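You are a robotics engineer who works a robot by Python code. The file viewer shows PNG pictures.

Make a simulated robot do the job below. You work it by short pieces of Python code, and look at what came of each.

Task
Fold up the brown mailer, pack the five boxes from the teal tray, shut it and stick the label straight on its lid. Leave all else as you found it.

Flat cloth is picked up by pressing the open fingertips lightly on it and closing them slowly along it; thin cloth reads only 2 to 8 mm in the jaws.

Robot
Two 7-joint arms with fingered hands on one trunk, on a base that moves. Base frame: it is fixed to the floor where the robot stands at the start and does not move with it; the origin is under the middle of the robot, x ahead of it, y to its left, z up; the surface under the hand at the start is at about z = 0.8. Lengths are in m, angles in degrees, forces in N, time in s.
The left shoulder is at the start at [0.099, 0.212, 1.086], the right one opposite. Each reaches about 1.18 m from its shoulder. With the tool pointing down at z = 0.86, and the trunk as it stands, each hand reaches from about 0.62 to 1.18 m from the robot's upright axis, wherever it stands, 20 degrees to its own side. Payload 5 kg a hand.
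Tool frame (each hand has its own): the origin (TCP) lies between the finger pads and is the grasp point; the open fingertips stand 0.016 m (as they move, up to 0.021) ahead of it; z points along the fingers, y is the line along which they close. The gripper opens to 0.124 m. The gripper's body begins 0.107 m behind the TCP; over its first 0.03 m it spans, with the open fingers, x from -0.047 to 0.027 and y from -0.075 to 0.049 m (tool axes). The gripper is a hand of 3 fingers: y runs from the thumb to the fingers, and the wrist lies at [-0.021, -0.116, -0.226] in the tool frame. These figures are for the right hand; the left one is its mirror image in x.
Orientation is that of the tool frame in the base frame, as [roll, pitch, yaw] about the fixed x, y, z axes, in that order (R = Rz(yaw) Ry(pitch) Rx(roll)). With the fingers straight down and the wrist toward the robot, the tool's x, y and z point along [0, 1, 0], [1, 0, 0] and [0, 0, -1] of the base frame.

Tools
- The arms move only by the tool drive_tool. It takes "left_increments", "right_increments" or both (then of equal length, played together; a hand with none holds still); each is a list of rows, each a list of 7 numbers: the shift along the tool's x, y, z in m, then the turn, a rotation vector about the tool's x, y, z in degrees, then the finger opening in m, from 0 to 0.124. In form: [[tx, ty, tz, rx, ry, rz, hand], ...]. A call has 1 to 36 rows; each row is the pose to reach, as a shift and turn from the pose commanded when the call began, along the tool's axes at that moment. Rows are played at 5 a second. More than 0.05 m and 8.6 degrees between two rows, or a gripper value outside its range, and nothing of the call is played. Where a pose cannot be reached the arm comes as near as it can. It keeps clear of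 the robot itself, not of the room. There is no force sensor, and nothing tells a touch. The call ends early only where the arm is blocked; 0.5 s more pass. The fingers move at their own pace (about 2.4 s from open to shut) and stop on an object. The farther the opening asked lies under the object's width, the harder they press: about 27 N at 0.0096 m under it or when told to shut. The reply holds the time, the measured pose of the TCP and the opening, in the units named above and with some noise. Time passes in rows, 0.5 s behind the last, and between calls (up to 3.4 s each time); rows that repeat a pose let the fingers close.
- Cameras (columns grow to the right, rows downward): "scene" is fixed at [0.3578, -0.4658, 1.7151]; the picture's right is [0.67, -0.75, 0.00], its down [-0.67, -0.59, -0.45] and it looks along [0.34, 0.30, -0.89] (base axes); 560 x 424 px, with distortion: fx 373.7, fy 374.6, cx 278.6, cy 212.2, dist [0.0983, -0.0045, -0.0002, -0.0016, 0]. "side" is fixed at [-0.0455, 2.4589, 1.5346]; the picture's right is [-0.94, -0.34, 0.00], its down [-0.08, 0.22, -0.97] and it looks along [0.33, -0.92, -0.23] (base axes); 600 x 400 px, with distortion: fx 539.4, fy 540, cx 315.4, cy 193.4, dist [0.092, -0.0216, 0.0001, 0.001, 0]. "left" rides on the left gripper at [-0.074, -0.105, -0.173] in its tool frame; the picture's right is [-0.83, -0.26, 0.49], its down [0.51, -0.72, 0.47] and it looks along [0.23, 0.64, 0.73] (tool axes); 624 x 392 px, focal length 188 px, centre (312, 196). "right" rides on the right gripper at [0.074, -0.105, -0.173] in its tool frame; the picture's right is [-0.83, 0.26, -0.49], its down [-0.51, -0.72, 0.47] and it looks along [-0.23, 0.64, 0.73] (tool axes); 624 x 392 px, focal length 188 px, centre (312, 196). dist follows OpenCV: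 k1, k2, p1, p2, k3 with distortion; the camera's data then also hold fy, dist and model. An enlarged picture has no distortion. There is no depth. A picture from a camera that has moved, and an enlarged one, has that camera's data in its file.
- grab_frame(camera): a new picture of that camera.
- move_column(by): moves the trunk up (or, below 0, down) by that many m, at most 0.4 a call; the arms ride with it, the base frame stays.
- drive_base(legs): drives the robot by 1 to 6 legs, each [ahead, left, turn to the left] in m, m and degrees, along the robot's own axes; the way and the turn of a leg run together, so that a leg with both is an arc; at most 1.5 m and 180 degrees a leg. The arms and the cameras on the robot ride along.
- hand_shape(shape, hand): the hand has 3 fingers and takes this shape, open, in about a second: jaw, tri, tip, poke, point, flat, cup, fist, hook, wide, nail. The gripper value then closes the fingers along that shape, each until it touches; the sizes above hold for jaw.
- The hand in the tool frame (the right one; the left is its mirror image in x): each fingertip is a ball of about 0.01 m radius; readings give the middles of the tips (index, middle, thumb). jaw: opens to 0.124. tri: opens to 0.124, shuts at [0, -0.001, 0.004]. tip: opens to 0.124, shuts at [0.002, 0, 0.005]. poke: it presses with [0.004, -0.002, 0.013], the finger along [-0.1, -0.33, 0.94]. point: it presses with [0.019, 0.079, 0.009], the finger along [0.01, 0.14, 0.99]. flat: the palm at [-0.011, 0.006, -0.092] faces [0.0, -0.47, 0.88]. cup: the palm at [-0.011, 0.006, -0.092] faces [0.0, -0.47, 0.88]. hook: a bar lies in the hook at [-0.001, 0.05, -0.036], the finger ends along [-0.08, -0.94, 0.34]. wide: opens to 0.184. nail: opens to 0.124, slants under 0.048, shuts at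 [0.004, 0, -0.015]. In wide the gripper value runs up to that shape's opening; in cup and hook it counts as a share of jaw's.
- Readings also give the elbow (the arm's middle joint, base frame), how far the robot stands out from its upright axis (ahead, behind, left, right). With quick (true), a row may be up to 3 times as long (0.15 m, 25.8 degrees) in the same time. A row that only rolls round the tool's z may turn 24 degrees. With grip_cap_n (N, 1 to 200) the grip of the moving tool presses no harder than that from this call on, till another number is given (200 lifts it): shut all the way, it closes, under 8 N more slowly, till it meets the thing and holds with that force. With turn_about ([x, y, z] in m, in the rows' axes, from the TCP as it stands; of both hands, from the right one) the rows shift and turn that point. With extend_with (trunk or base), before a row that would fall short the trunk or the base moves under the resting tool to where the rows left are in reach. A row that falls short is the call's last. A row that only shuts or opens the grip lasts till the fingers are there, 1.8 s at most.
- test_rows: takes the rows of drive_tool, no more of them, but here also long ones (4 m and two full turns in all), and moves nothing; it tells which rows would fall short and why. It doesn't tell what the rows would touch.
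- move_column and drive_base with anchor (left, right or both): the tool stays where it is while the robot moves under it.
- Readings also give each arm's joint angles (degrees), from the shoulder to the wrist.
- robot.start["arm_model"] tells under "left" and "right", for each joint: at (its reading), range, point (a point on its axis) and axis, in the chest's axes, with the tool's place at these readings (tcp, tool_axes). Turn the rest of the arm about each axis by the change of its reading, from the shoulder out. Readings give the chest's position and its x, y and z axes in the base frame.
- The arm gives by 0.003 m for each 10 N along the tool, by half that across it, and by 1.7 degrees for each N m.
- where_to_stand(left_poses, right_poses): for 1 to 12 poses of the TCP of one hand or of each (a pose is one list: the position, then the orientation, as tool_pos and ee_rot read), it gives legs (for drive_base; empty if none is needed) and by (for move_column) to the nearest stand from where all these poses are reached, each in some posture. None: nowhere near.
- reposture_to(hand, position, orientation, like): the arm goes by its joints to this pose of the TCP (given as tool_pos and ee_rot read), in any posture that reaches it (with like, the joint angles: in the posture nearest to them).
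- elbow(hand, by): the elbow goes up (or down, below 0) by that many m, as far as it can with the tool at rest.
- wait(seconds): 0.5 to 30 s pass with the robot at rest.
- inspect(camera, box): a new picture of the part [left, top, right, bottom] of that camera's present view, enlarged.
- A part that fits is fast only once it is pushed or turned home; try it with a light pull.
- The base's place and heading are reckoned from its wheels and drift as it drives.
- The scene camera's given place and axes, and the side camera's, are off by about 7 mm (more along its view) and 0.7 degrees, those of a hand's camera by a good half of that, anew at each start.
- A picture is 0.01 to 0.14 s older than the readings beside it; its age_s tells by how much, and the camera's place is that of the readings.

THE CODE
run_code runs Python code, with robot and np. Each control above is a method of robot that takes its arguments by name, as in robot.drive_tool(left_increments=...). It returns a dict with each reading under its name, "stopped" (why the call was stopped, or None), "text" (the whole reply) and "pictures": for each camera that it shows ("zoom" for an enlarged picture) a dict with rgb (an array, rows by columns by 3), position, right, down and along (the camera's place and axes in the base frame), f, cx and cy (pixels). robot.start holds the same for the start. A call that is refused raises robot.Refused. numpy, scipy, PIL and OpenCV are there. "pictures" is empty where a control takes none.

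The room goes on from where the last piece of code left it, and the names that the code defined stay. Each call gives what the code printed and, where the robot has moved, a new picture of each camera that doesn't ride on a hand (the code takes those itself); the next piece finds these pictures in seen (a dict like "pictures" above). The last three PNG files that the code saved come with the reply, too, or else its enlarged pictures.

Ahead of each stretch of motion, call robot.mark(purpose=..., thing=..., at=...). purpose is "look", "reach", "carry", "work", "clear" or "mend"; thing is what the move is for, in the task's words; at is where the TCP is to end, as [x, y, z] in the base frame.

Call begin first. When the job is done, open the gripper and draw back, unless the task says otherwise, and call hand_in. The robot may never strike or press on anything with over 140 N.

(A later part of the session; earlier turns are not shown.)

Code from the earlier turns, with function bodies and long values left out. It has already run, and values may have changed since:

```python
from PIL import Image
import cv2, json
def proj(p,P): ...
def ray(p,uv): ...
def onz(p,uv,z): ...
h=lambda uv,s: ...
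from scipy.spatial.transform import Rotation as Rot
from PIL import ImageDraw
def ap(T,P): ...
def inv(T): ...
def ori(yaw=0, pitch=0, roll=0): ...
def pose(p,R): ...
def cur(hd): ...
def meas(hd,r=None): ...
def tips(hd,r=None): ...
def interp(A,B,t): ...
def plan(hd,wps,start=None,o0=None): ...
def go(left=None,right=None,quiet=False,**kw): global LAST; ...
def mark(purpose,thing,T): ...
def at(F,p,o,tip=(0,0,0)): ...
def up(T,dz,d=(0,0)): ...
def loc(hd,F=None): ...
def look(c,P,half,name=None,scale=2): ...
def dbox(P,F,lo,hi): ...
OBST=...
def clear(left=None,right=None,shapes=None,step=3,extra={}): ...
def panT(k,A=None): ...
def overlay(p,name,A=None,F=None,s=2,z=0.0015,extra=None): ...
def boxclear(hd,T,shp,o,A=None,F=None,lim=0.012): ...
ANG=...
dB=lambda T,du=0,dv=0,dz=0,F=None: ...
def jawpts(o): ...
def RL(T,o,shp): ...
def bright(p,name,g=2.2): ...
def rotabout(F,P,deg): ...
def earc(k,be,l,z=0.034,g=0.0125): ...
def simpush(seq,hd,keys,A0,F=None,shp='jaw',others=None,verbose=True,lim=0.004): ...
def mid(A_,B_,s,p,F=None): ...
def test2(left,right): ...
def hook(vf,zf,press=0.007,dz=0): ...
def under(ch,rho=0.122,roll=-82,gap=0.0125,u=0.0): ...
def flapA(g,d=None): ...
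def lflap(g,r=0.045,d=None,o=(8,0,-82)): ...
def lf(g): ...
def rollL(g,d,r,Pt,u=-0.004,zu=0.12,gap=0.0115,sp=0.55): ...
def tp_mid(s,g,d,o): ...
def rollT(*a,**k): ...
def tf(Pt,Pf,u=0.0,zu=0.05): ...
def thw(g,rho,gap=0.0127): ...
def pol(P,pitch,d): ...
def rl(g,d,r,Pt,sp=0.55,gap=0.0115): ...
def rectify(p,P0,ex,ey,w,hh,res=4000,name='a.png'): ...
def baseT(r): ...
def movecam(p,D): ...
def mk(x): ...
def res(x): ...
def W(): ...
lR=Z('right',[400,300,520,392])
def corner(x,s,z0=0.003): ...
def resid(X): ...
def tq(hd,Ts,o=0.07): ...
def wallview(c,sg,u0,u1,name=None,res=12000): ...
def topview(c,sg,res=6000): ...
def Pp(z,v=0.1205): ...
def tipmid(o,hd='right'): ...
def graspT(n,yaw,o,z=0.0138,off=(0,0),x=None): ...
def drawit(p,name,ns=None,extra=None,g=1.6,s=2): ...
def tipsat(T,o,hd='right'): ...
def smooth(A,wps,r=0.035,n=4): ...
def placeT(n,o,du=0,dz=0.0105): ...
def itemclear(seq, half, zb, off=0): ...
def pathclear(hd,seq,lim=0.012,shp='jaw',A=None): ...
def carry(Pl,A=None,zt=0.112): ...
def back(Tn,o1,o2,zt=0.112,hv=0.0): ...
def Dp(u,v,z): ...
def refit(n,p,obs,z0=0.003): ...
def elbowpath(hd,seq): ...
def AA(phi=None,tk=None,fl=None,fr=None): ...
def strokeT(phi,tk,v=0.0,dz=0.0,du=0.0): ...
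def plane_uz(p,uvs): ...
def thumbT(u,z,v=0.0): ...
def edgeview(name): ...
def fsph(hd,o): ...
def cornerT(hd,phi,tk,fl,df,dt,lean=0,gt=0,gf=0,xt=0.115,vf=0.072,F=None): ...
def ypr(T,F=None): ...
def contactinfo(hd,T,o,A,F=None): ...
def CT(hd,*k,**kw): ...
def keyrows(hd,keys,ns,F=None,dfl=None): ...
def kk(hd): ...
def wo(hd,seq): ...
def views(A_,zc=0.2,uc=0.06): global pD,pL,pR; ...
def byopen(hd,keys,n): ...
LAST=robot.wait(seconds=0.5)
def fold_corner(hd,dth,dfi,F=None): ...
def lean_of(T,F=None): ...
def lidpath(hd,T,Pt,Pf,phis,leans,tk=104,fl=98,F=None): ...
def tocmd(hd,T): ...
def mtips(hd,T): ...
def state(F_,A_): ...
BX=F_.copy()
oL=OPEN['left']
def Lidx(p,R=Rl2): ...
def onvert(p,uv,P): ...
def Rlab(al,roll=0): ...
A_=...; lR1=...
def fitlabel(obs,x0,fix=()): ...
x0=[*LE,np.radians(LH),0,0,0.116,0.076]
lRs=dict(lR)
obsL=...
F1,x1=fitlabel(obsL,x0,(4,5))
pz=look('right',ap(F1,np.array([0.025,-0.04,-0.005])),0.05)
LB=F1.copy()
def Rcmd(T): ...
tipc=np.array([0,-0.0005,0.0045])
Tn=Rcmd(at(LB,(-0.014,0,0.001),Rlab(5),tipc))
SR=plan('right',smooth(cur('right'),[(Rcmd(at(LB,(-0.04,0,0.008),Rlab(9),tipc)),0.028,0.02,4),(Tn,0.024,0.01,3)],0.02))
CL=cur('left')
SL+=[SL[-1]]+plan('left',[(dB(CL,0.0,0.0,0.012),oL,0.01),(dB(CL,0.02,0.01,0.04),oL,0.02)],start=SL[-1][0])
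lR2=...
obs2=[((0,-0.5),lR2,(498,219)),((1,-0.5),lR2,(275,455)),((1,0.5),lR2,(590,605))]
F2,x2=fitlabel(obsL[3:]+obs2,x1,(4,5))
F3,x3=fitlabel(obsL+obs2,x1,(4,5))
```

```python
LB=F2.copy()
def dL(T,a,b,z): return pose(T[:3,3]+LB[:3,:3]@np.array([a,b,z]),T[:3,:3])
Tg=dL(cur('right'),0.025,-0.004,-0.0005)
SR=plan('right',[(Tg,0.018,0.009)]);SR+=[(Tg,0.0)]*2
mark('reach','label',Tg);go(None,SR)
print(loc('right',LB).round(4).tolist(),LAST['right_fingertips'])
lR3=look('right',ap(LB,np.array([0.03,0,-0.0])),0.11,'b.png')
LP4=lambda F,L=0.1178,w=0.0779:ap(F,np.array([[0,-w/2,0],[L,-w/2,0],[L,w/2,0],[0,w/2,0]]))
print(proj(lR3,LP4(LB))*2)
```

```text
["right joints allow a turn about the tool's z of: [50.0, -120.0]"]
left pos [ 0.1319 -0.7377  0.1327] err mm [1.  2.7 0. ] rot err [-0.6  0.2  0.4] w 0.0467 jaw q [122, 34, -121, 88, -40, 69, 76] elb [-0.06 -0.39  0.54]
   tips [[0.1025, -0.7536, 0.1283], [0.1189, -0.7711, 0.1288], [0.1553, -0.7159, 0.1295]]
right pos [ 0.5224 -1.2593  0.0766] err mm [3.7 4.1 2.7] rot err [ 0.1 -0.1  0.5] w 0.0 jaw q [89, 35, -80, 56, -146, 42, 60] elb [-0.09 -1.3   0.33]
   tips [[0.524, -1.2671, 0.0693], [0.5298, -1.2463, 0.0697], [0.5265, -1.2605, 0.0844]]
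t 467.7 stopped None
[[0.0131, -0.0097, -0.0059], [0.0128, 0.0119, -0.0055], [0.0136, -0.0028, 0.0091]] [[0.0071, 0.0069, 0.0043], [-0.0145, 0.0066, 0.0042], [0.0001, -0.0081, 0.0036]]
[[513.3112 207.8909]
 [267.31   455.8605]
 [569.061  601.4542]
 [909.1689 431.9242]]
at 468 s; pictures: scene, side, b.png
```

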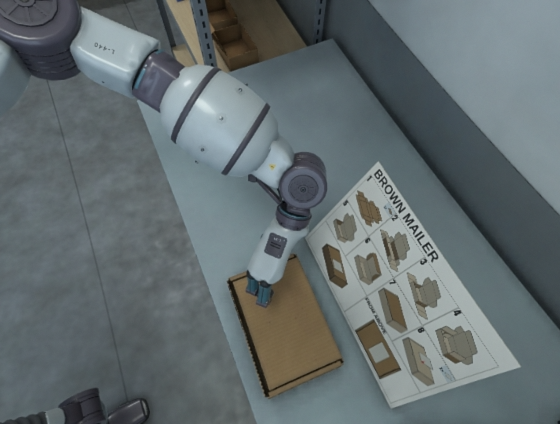

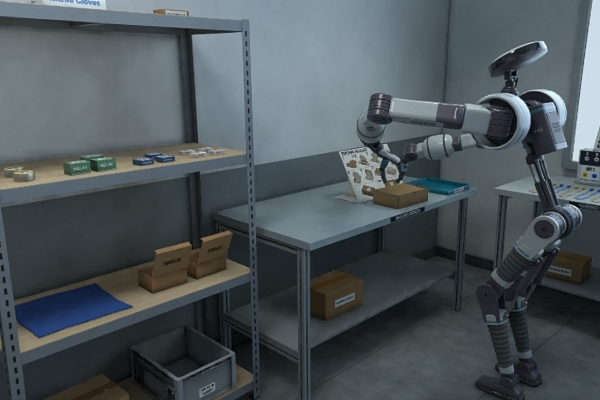

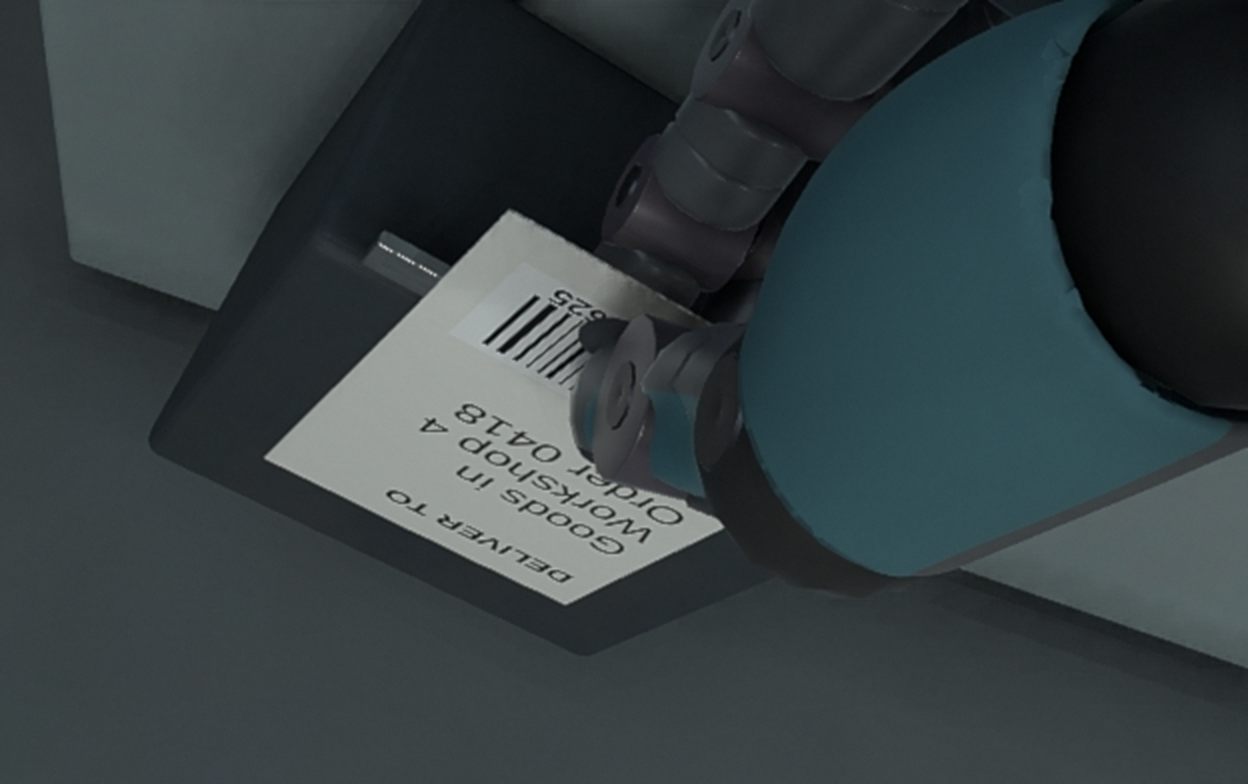

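```python
TH=inv(meas('right'))@LB   # label in the tool frame at the pinch
CR=cur('right')
SR=plan('right',[(dL(CR,-0.012,0,0.007),0.0,0.005),(dL(CR,-0.045,0,0.035),0.0,0.012)])
mark('carry','label',SR[-1][0]);go(None,SR)
print(LAST['right_fingertips'])
Fh=meas('right')@TH
lR4=look('right',ap(Fh,np.array([0.04,0,-0.01])),0.12,'b.png');print(proj(lR4,LP4(Fh))*2)
pD=look('side',ap(Fh,np.array([0.03,0,0])),0.18);bright(pD,'c.png',1.5)
```

```text
["right joints allow a turn about the tool's z of: [360.0, -110.0]"]
left pos [ 0.1309 -0.7398  0.1336] err mm [0.  0.6 0.9] rot err [-0.6  0.2  0.4] w 0.0467 jaw q [122, 34, -121, 88, -40, 69, 76] elb [-0.06 -0.39  0.54]
   tips [[0.1014, -0.7556, 0.1292], [0.1178, -0.7732, 0.1297], [0.1542, -0.7179, 0.1304]]
right pos [ 0.4779 -1.2453  0.1092] err mm [2.3 5.3 0.3] rot err [ 0.1 -0.   0.5] w 0.0 jaw q [89, 42, -80, 71, -148, 50, 65] elb [-0.12 -1.35  0.34]
   tips [[0.4795, -1.2531, 0.1019], [0.4853, -1.2323, 0.1023], [0.482, -1.2466, 0.117]]
t 469.8 stopped None
[[0.0071, 0.0069, 0.0043], [-0.0145, 0.0066, 0.0042], [0.0001, -0.0081, 0.0036]]
[[530.893  239.0302]
 [291.128  481.1807]
 [585.6198 623.0034]
 [917.2436 457.3496]]
at 470 s; pictures: scene, side, b.png, c.png
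```

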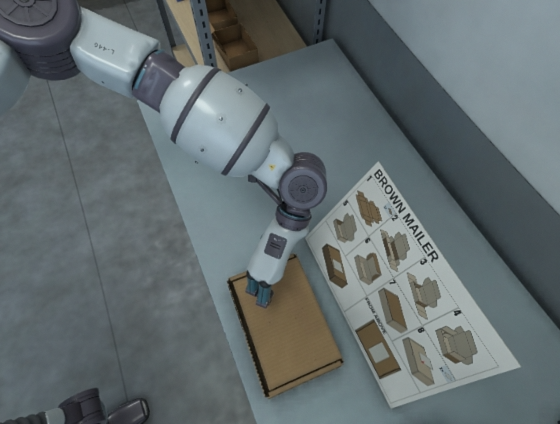

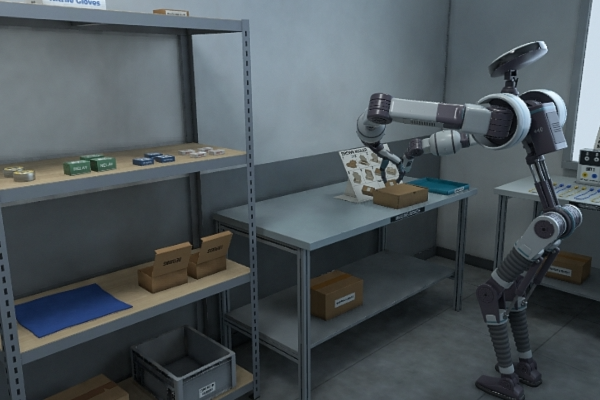

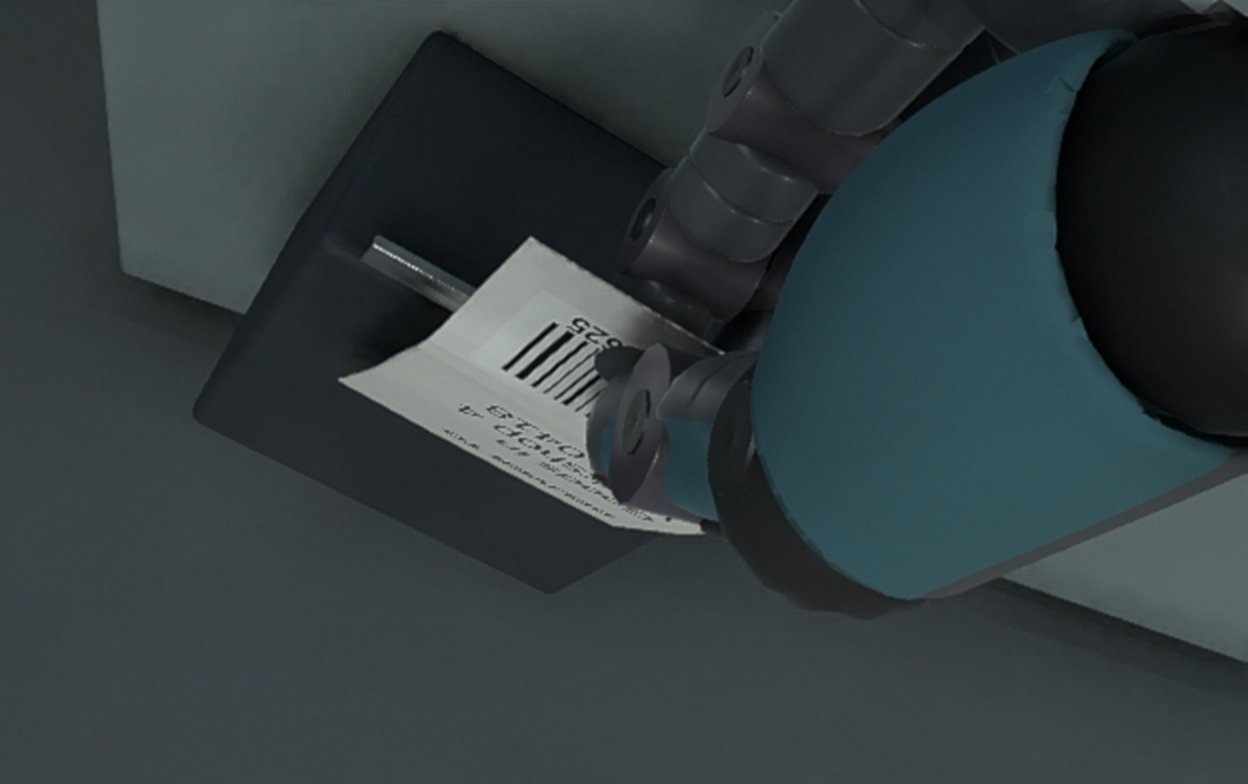

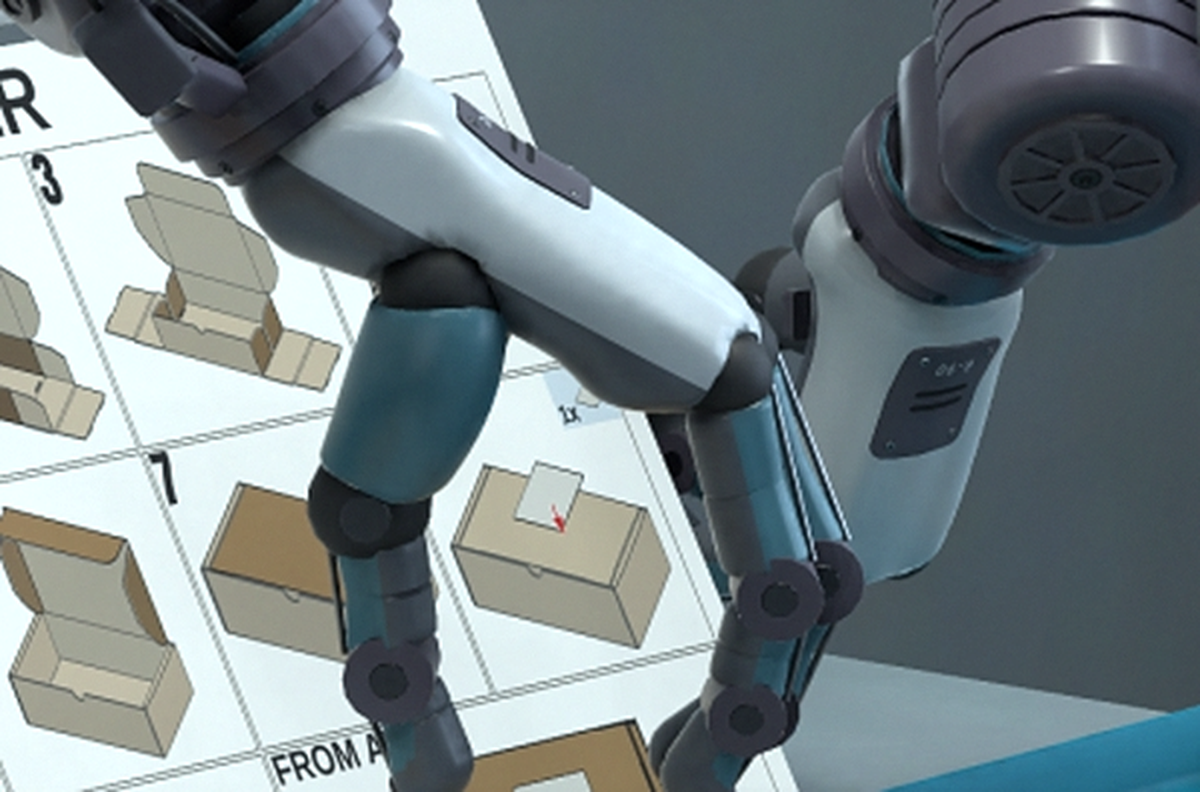

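```python
pS=look('scene',ap(BX,np.array([0.0,0,0.075])),0.19);bright(pS,'a.png',1.5)
Bd=OBST['board'][0];print(Bd.round(3))
pB=look('scene',ap(Bd,np.array([0,-0.97,0.06])),0.12);bright(pB,'b.png',1.3)
rectify(pB,ap(Bd,np.array([0,-0.86,0.12])),np.array([0,-1.,0]),-Bd[:3,2],0.22,0.125,0.0002,'c.png')
```

```text
[[ 0.873  0.     0.487  0.277]
 [ 0.     1.     0.     0.   ]
 [-0.487  0.     0.873  0.   ]
 [ 0.     0.     0.     1.   ]]
at 470 s; pictures: a.png, b.png
```

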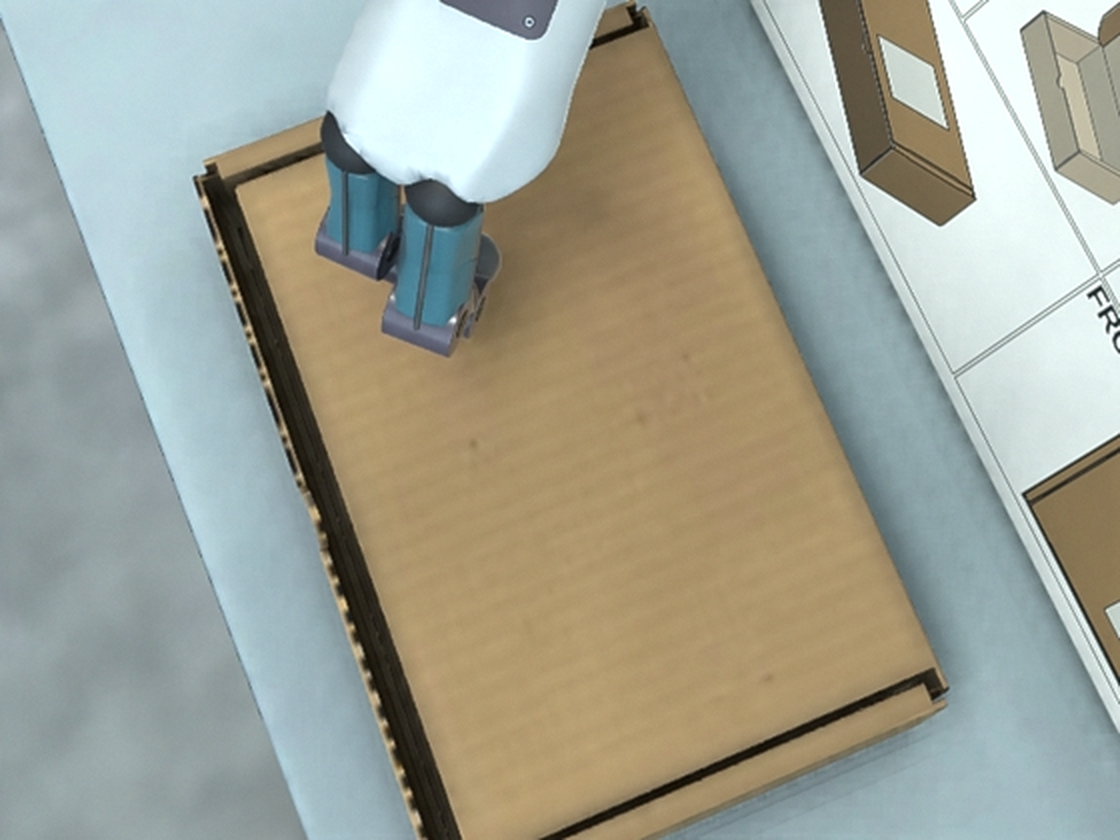

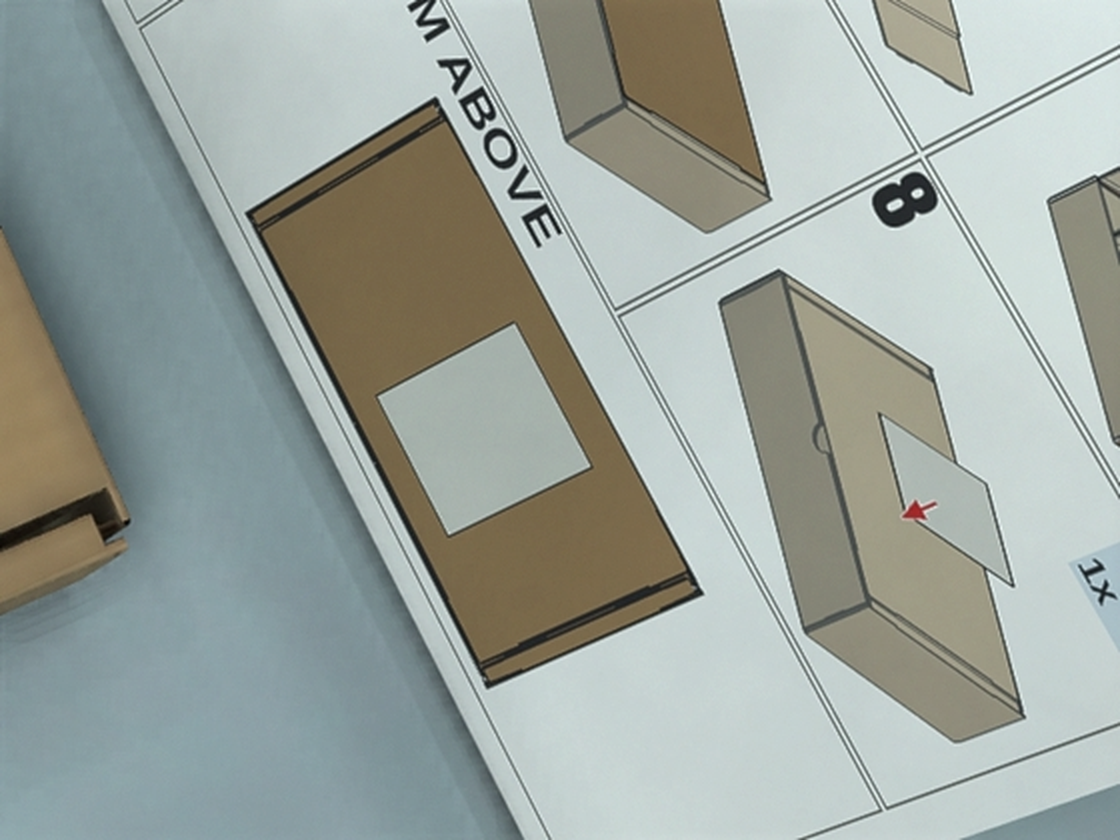

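```python
Hm=cv2.getPerspectiveTransform(np.float32([(247,212),(436,99),(703,595),(487,688)]),np.float32([(-0.0835,0.1295),(0.083,0.1295),(0.083,-0.1295),(-0.0835,-0.1295)]))
q=cv2.perspectiveTransform(np.float32([[(376,397),(515,321),(592,467),(449,537),(260,229),(446,118),(690,571),(479,663)]]),Hm)[0];print(q.round(4),q[:4].mean(0))
pS=look('scene',ap(BX,np.array([0.0,0,0.075])),0.22)
LID=BX@panT('lid',AA(-1.5))   # lid panel frame: z=0 is its outer face
def lidview(p,name,F=None,g=1.5,marks=None):
    F=LID if F is None else F
    im=rectify(p,ap(F,np.array([0.135,0.14,0])),-F[:3,1],F[:3,0],0.28,0.2,4000,None)
    I_=Image.fromarray(np.clip(im*g,0,255).astype('uint8'));d=ImageDraw.Draw(I_,'RGBA');px=lambda x,v:((0.14-v)*4000,(x-0.135)*4000)
    d.line([px(*c) for c in[(0.155,0.118),(0.315,0.118),(0.315,-0.118),(0.155,-0.118),(0.155,0.118)]],fill=(255,255,0,160))
    if marks is not None: d.line([px(*c) for c in marks+marks[:1]],fill=(255,0,0,160))
    I_.save(name);return im
_=lidview(pS,'a.png');print(LID.round(4))
pL2=look('left',ap(BX,np.array([0,0.05,0.075])),0.2);_=lidview(pL2,'b.png')
```

```text
[[-0.0589  0.0168]
 [ 0.0579  0.018 ]
 [ 0.0574 -0.0578]
 [-0.0577 -0.0586]
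 [-0.0803  0.1185]
 [ 0.0829  0.119 ]
 [ 0.083  -0.1177]
 [-0.0804 -0.1175]] [-0.0003 -0.0204]
[[-0.9985  0.0473  0.0261  0.3706]
 [ 0.0472  0.9989 -0.0012 -0.8346]
 [-0.0262  0.     -0.9997  0.0809]
 [ 0.      0.      0.      1.    ]]
at 470 s; pictures: a.png, b.png
```

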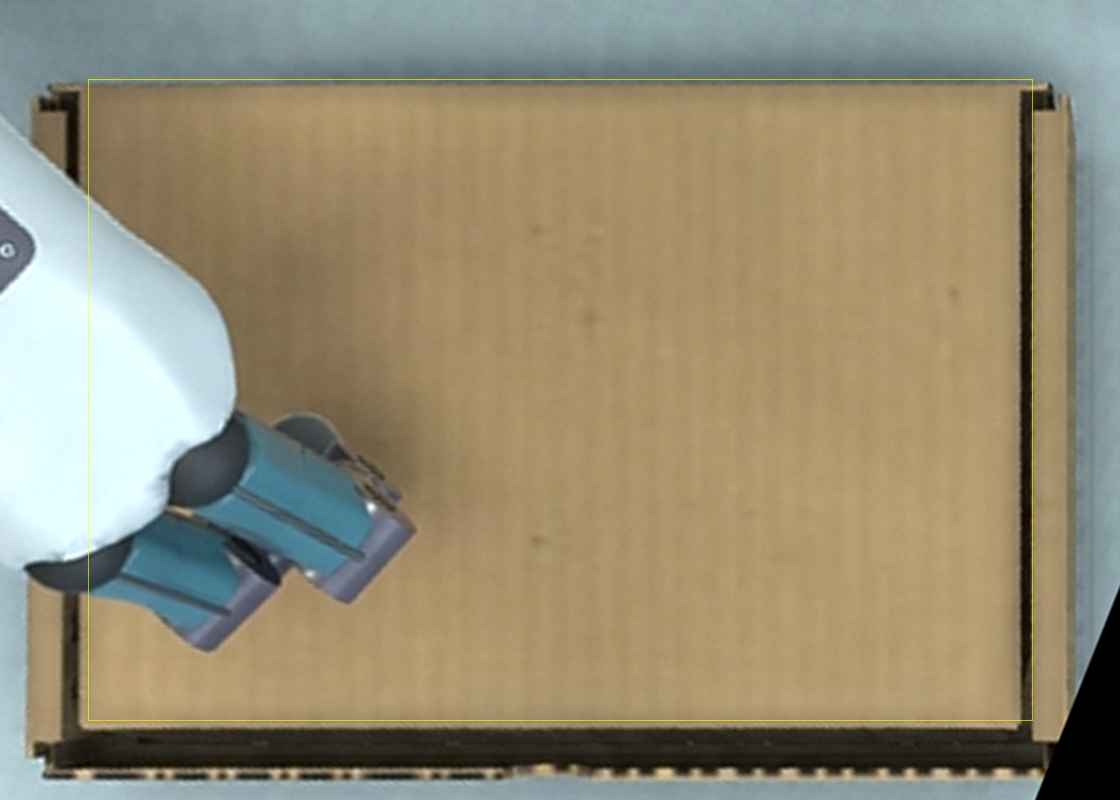

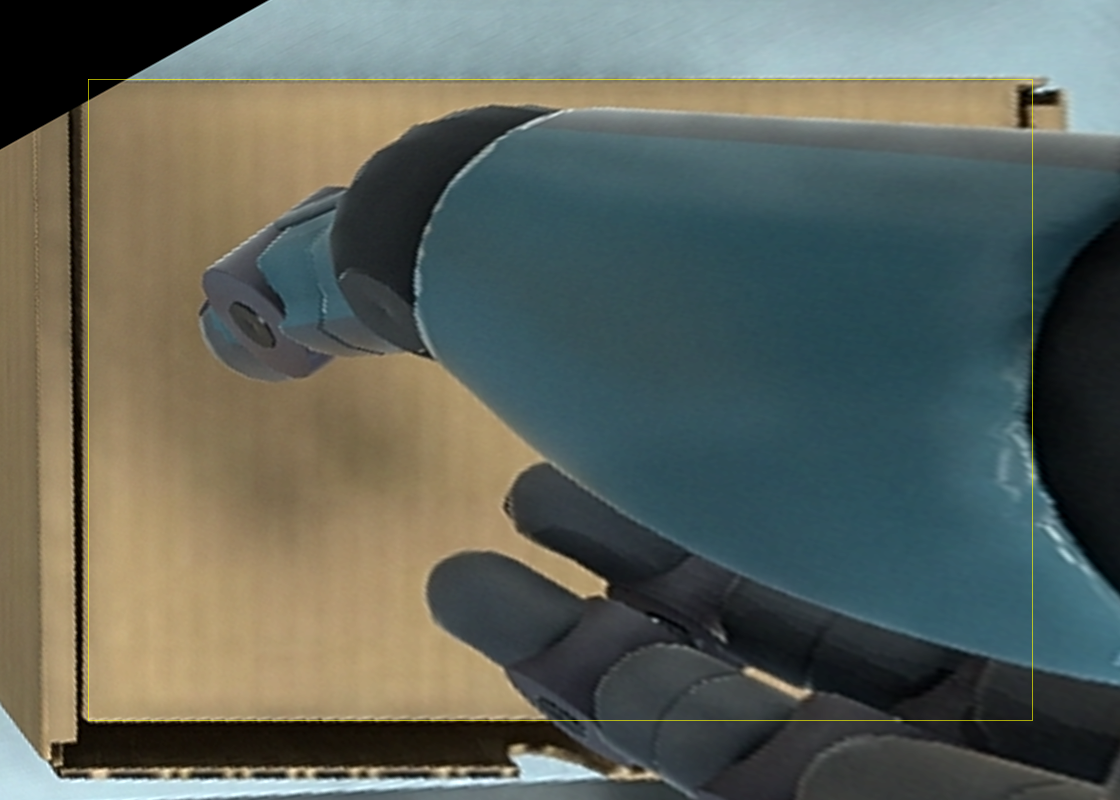

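```python
BX=BX@pose((-0.0008,0.0025,0),np.eye(3));ANG.update(AA(-1.5,90,90,90));LID=BX@panT('lid',ANG)
def Rlbl(u,v,z,beta,dh=0): return BX@pose((u,v,z),Rot.from_euler('yz',[beta,dh],degrees=True).as_matrix())@inv(TH)
RO=np.array([-0.001,-0.003,-0.001])
def Rc(T): return pose(T[:3,3]+RO,T[:3,:3]@Rot.from_rotvec(T[:3,:3].T@np.radians([0,0,-0.4])).as_matrix())
CR=cur('right');Th=Rc(Rlbl(-0.03,-0.0205,0.19,0))
wp=[(dL(CR,-0.05,0,0.055),0.0,0.025),(pose((0.16,-1.16,0.19),interp(CR,Th,0.5)[:3,:3]),0.0,0.04),(pose(ap(BX,np.array([-0.025,-0.15,0.19])),Th[:3,:3]),0.0,0.035),(Th,0.0,0.022)]
SR=plan('right',smooth(CR,wp,0.09));print(len(SR))
TLh=wo('left',[(at(BX,(0.045,0.12,0.145),ori(-90,0,0)),0.03)])[0][0]
SL=plan('left',[(TLh,0.03,0.012,4)]);print(len(SL))
clear(SL,SR,step=1)
print('label to board',min(dbox(np.array([P_ for dz in(0,-0.04,-0.08) for P_ in LP4(T@TH)+np.array([0,0,dz])]),*OBST['board']).min() for T,o in SR))
if test2(SL,SR):
    mark('carry','label',Th);go(SL,SR)
    Fh=meas('right')@TH;print((inv(BX)@Fh).round(4))
    lR5=look('right',ap(Fh,np.array([0.04,0,-0.03])),0.14,'b.png')
    lD5=look('side',ap(Fh,np.array([0.04,0,-0.04])),0.14);bright(lD5,'c.png',1.5)
    lL5=look('left',ap(Fh,np.array([0.04,0,-0.04])),0.14,'a.png')
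```

```text
22
13
clear: {('right', 'tray'): (0.067, 0), ('right', 'disp'): (0.074, 0), ('right', 'table(hand)'): (0.062, 0), 'LR': (0.071, 21)} ik err 0.0001 {'left': [99, 47, -84, 93, -69, 63, 124], 'right': [112, 24, -114, 129, -150, 92, 116]}
label to board 0.059423612000602234
every row is in reach
["left joints allow a turn about the tool's z of: [300.0, -30.0]", "right joints allow a turn about the tool's z of: [20.0, -90.0]"]
left pos [ 0.181  -0.7029  0.1441] err mm [-1.1  2.5 -0.4] rot err [-0.5 -0.1  0.4] w 0.0296 jaw q [127, 42, -127, 93, -38, 44, 106] elb [-0.1  -0.34  0.56]
   tips [[0.1715, -0.7278, 0.1393], [0.1958, -0.7271, 0.1392], [0.1818, -0.6776, 0.1407]]
right pos [ 0.1046 -0.8458  0.191 ] err mm [-2.1  0.1  0.6] rot err [ 0.1 -0.2  0.2] w 0.0 jaw q [93, 29, -95, 129, -160, 100, 99] elb [-0.06 -1.25  0.34]
   tips [[0.108, -0.853, 0.1837], [0.1089, -0.8299, 0.1833], [0.1088, -0.8461, 0.1988]]
t 474.6 stopped None
[[ 1.      0.0028 -0.0035 -0.0329]
 [-0.0028  1.     -0.0018 -0.0236]
 [ 0.0035  0.0018  1.      0.1896]
 [ 0.      0.      0.      1.    ]]
at 475 s; pictures: scene, side, b.png, c.png, a.png
```

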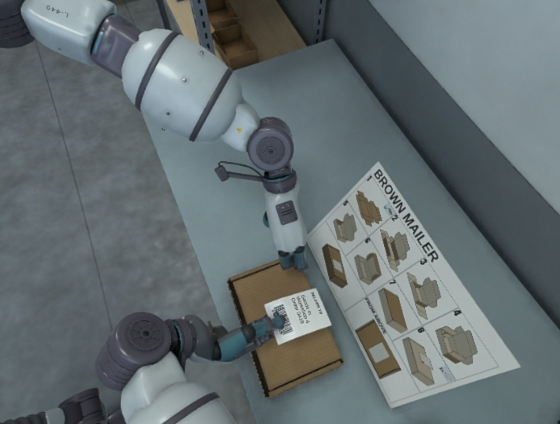

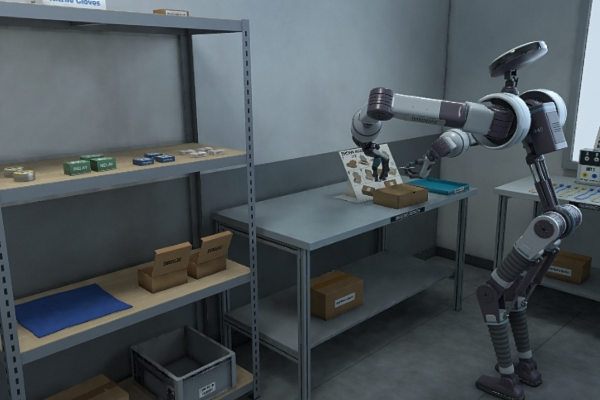

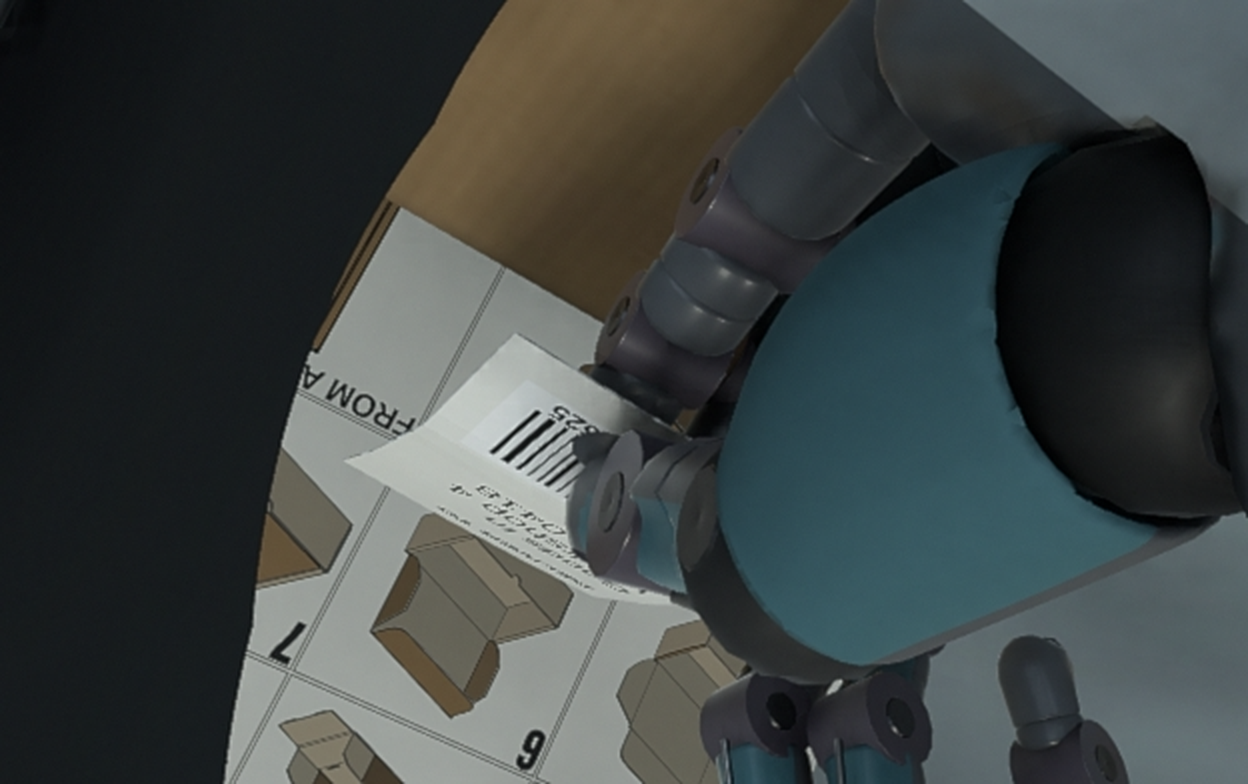

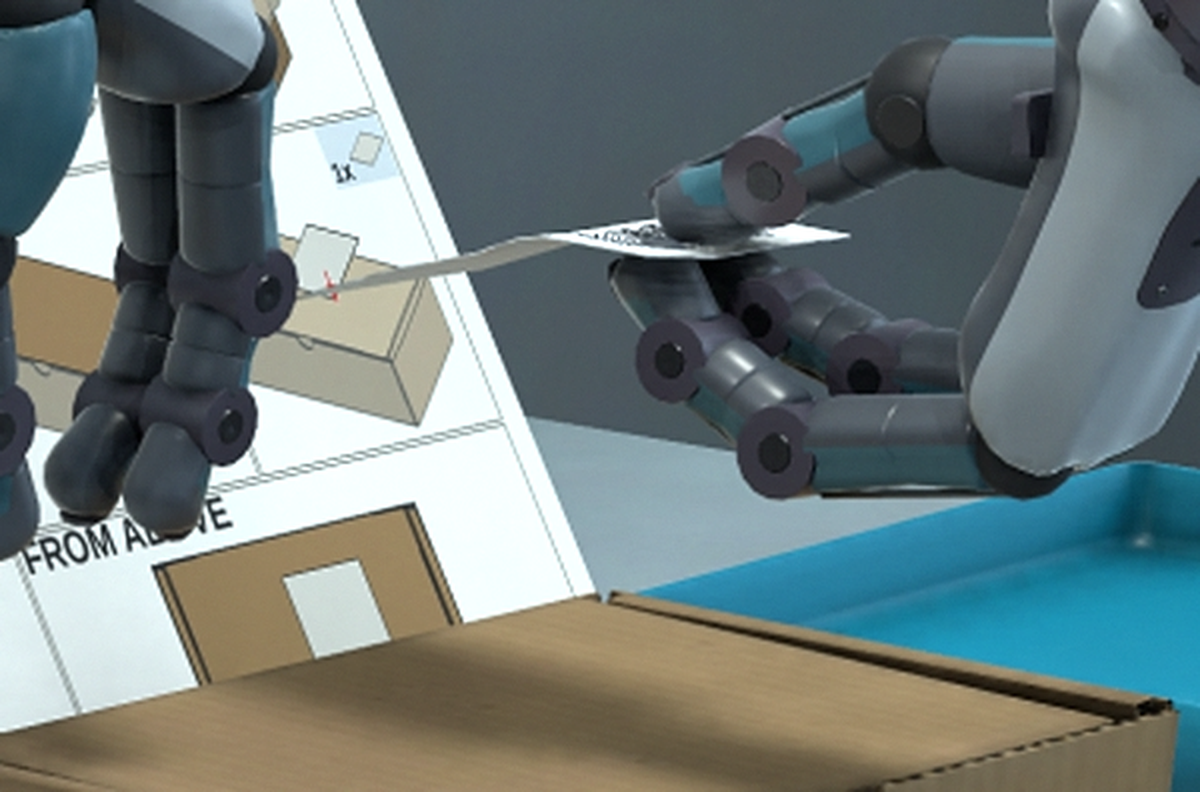

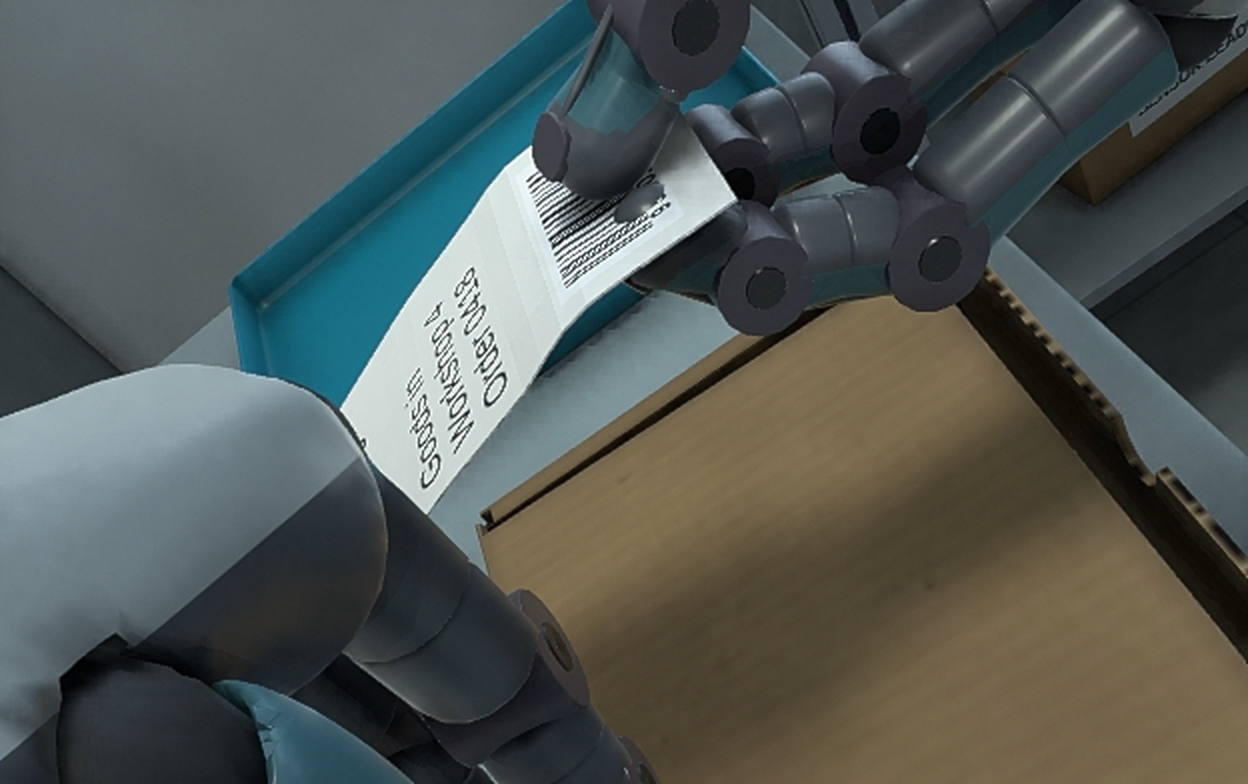

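```python
lS5=look('scene',ap(Fh,np.array([0.055,0,-0.01])),0.095,'a.png')
lL6=look('left',ap(Fh,np.array([0.045,0,-0.01])),0.075,'b.png')
lR6=look('right',ap(Fh,np.array([0.05,0,-0.01])),0.075,'c.png')
```

```text
at 475 s; pictures: a.png, b.png, c.png
```

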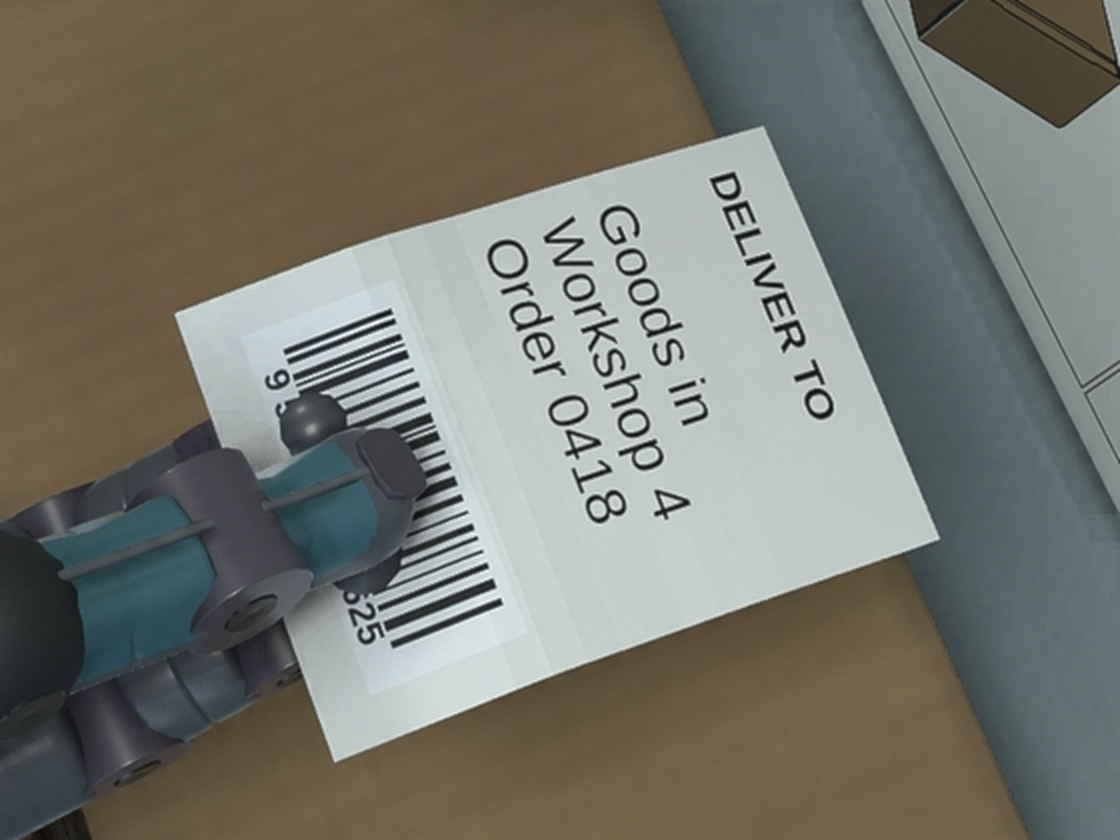

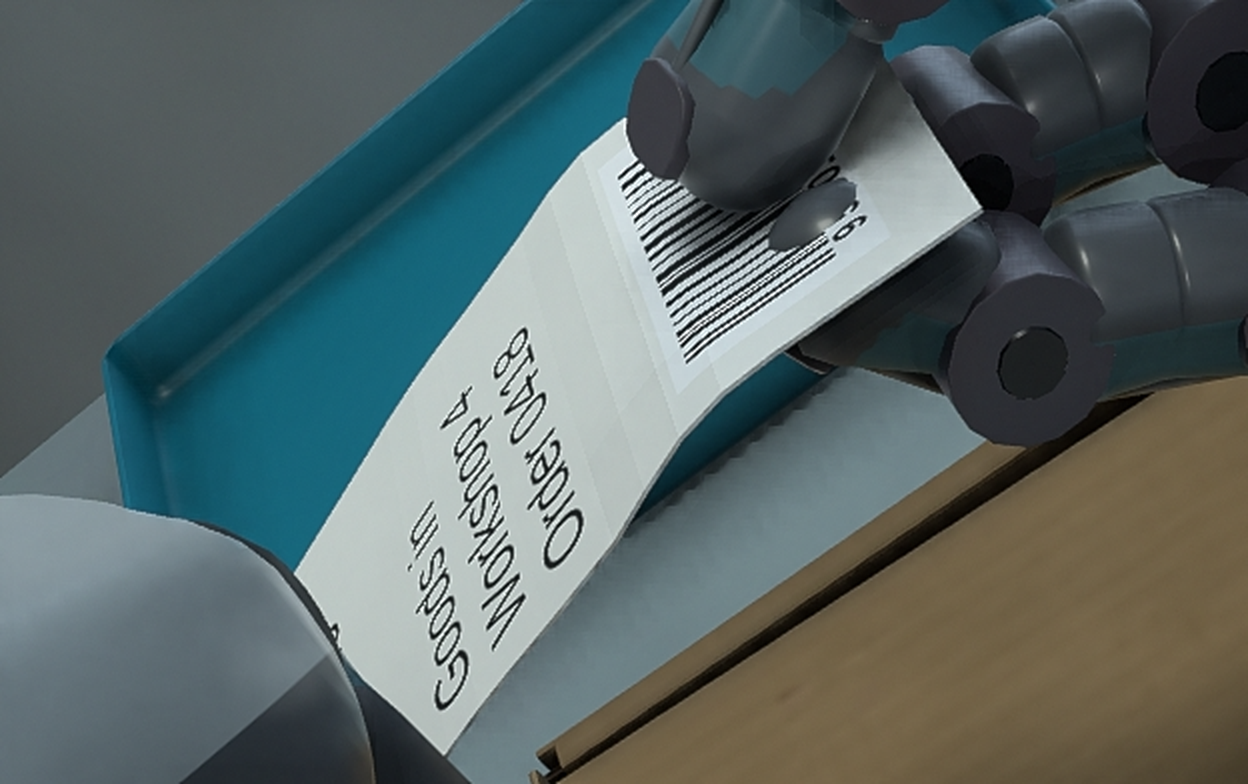

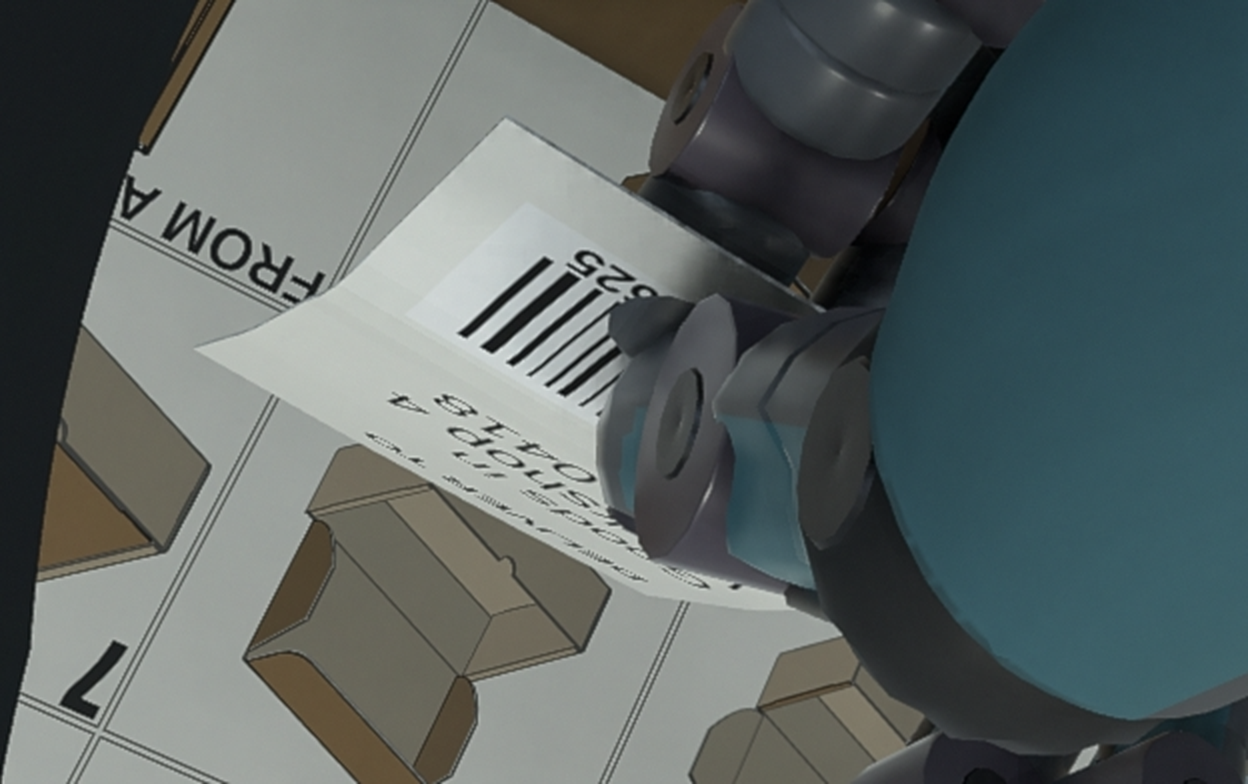

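```python
def tri(obs):
    A=np.zeros((3,3));b=np.zeros(3);ds=[]
    for p,uv in obs:
        d=ray(p,h([uv],2))[0];M=np.eye(3)-np.outer(d,d);A+=M;b+=M@p['position'];ds.append((M,p['position']))
    P=np.linalg.solve(A,b);return ap(inv(BX),P),[round(float(np.linalg.norm(M@(P-c))*1000),1) for M,c in ds]
Cn={}
for k,o in dict(nl=[(lS5,(175,315)),(lL6,(982,211))],nr=[(lS5,(336,762)),(lR6,(507,118)),(lD5,(849,236))],fr=[(lS5,(939,539)),(lR6,(195,348))],fl=[(lS5,(765,126)),(lR6,(650,594))],kl=[(lS5,(391,236)),(lL6,(682,435))],kr=[(lS5,(555,675)),(lL6,(551,190))]).items():
    Cn[k],e=tri(o);print(k,Cn[k].round(4),e)
print(ap(inv(BX),LP4(Fh)).round(4));print(loc('right').round(4))
# scene only: heading of the edges at the triangulated heights
for a,b,z in(((175,315),(336,762),0.189),((765,126),(939,539),Cn['fr'][2])):
    Q=ap(inv(BX),onz(lS5,h([a,b],2),z));print(Q.round(4).tolist(),np.degrees(np.arctan2(Q[1,0]-Q[0,0],Q[0,1]-Q[1,1])).round(2),np.linalg.norm(Q[0]-Q[1]).round(4))
```

```text
nl [-0.0328  0.0143  0.1934] [0.1, 0.1]
nr [-0.0332 -0.0622  0.1898] [0.8, 1.4, 1.1]
fr [ 0.0756 -0.0635  0.1687] [0.5, 0.5]
fl [0.0771 0.0129 0.17  ] [0.2, 0.2]
kl [0.0053 0.0136 0.1923] [0.8, 0.8]
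kr [ 0.007  -0.0616  0.1874] [2.4, 2.4]
[[-0.033  -0.0625  0.1895]
 [ 0.0848 -0.0628  0.1899]
 [ 0.085   0.0151  0.1901]
 [-0.0328  0.0154  0.1897]]
[[-0.0198 -0.0333  0.1837]
 [-0.0201 -0.0102  0.1833]
 [-0.0193 -0.0264  0.1988]]
[[-0.0324, 0.0154, 0.189], [-0.0336, -0.0614, 0.189]] -0.86 0.0768
[[0.0774, 0.013, 0.1687], [0.0756, -0.0629, 0.1687]] -1.39 0.0759
at 475 s; pictures: none, as the robot has not moved
```

```python
from scipy.optimize import minimize
SEG=0.0385
def lshape(z0,beta,kk_,zl=0.0768,flat=False):
    def pts(t):
        a=np.radians(beta)+np.r_[0,t[0],t[0]+t[1]];return np.c_[np.r_[0,np.cumsum(SEG*np.cos(a))],z0-np.r_[0,np.cumsum(SEG*np.sin(a))]]
    def E(t):
        P=pts(t);e=((P[1,1]+P[2,1])/2+(P[2,1]+P[3,1])/2)/SEG+0.5*kk_*(t@t)
        pen=np.minimum(P[2:,1]-(zl-0.026*(P[3,0]-P[2:,0])),0)/SEG
        return e+2000*(pen@pen)+(2000*((P[2,1]-zl+0.001)/SEG)**2 if flat else 0)
    t=minimize(E,[0.1,0.0],method='Nelder-Mead',options=dict(xatol=1e-5,fatol=1e-9)).x;return pts(t),np.degrees(t)
for kk_ in(7,7.5,8,9): P,t=lshape(0.19,0,kk_);print(kk_,P[-1].round(4),t.round(1))
for z0,be in[(0.165,8),(0.15,13),(0.14,16),(0.132,18),(0.126,20),(0.12,22),(0.114,24),(0.108,26),(0.106,28)]:
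    P,t=lshape(z0,be,7.6);P2,t2=lshape(z0,be,7.6,flat=True)
    T=Rlbl(0.063-P[-1,0],-0.0205,z0,be);print(z0,be,P[-1].round(4),P[2].round(4),t.round(1),'flat',P2[-1].round(4),boxclear('right',T,'jaw',0.0,ANG,lim=0.012))
```

```text
7 [0.1119 0.1667] [15.7  3.9]
7.5 [0.1123 0.1681] [14.7  3.6]
8 [0.1126 0.1694] [13.9  3.4]
9 [0.1132 0.1715] [12.4  3.1]
0.165 8 [0.1087 0.1288] [0.0738 0.1453] [13.9  3.4] flat [0.0383 0.0826] {}
0.15 13 [0.1054 0.1052] [0.072  0.1242] [13.4  3.3] flat [0.0093 0.0767] {}
0.14 16 [0.1032 0.0901] [0.0707 0.1107] [13.1  3.2] flat [0.0733 0.0767] {}
0.132 18 [0.1016 0.0789] [0.0697 0.1004] [12.8  3.1] flat [0.0761 0.0767] {}
0.126 20 [0.1042 0.0768] [0.0703 0.095 ] [7.7 0.5] flat [0.087  0.0767] {'front': (11, (10, 47, -38))}
0.12 22 [0.1071 0.0768] [0.071  0.0903] [ 1.4 -2.8] flat [0.0989 0.0767] {'front': (6, (10, 47, -38)), 'lid': (12, (10, 39, -28)), 'tuck': (12, (10, 39, -28))}
0.114 24 [0.109  0.0768] [0.0715 0.0856] [-4.7 -6. ] flat [0.105  0.0767] {'front': (3, (10, 47, -38)), 'lid': (8, (10, 39, -28)), 'tuck': (8, (10, 39, -28))}
0.108 26 [0.11   0.0768] [0.0717 0.0809] [-10.7  -9.1] flat [0.1084 0.0768] {'front': (-1, (10, 43, -33)), 'lid': (3, (9, 35, -22)), 'tuck': (3, (9, 35, -22))}
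0.106 28 [0.1098 0.0768] [0.0714 0.0787] [-14.2 -10.9] flat [0.109  0.0768] {'front': (-2, (10, 43, -33)), 'lid': (2, (9, 35, -22)), 'tuck': (2, (9, 35, -22))}
at 475 s; pictures: none, as the robot has not moved
```

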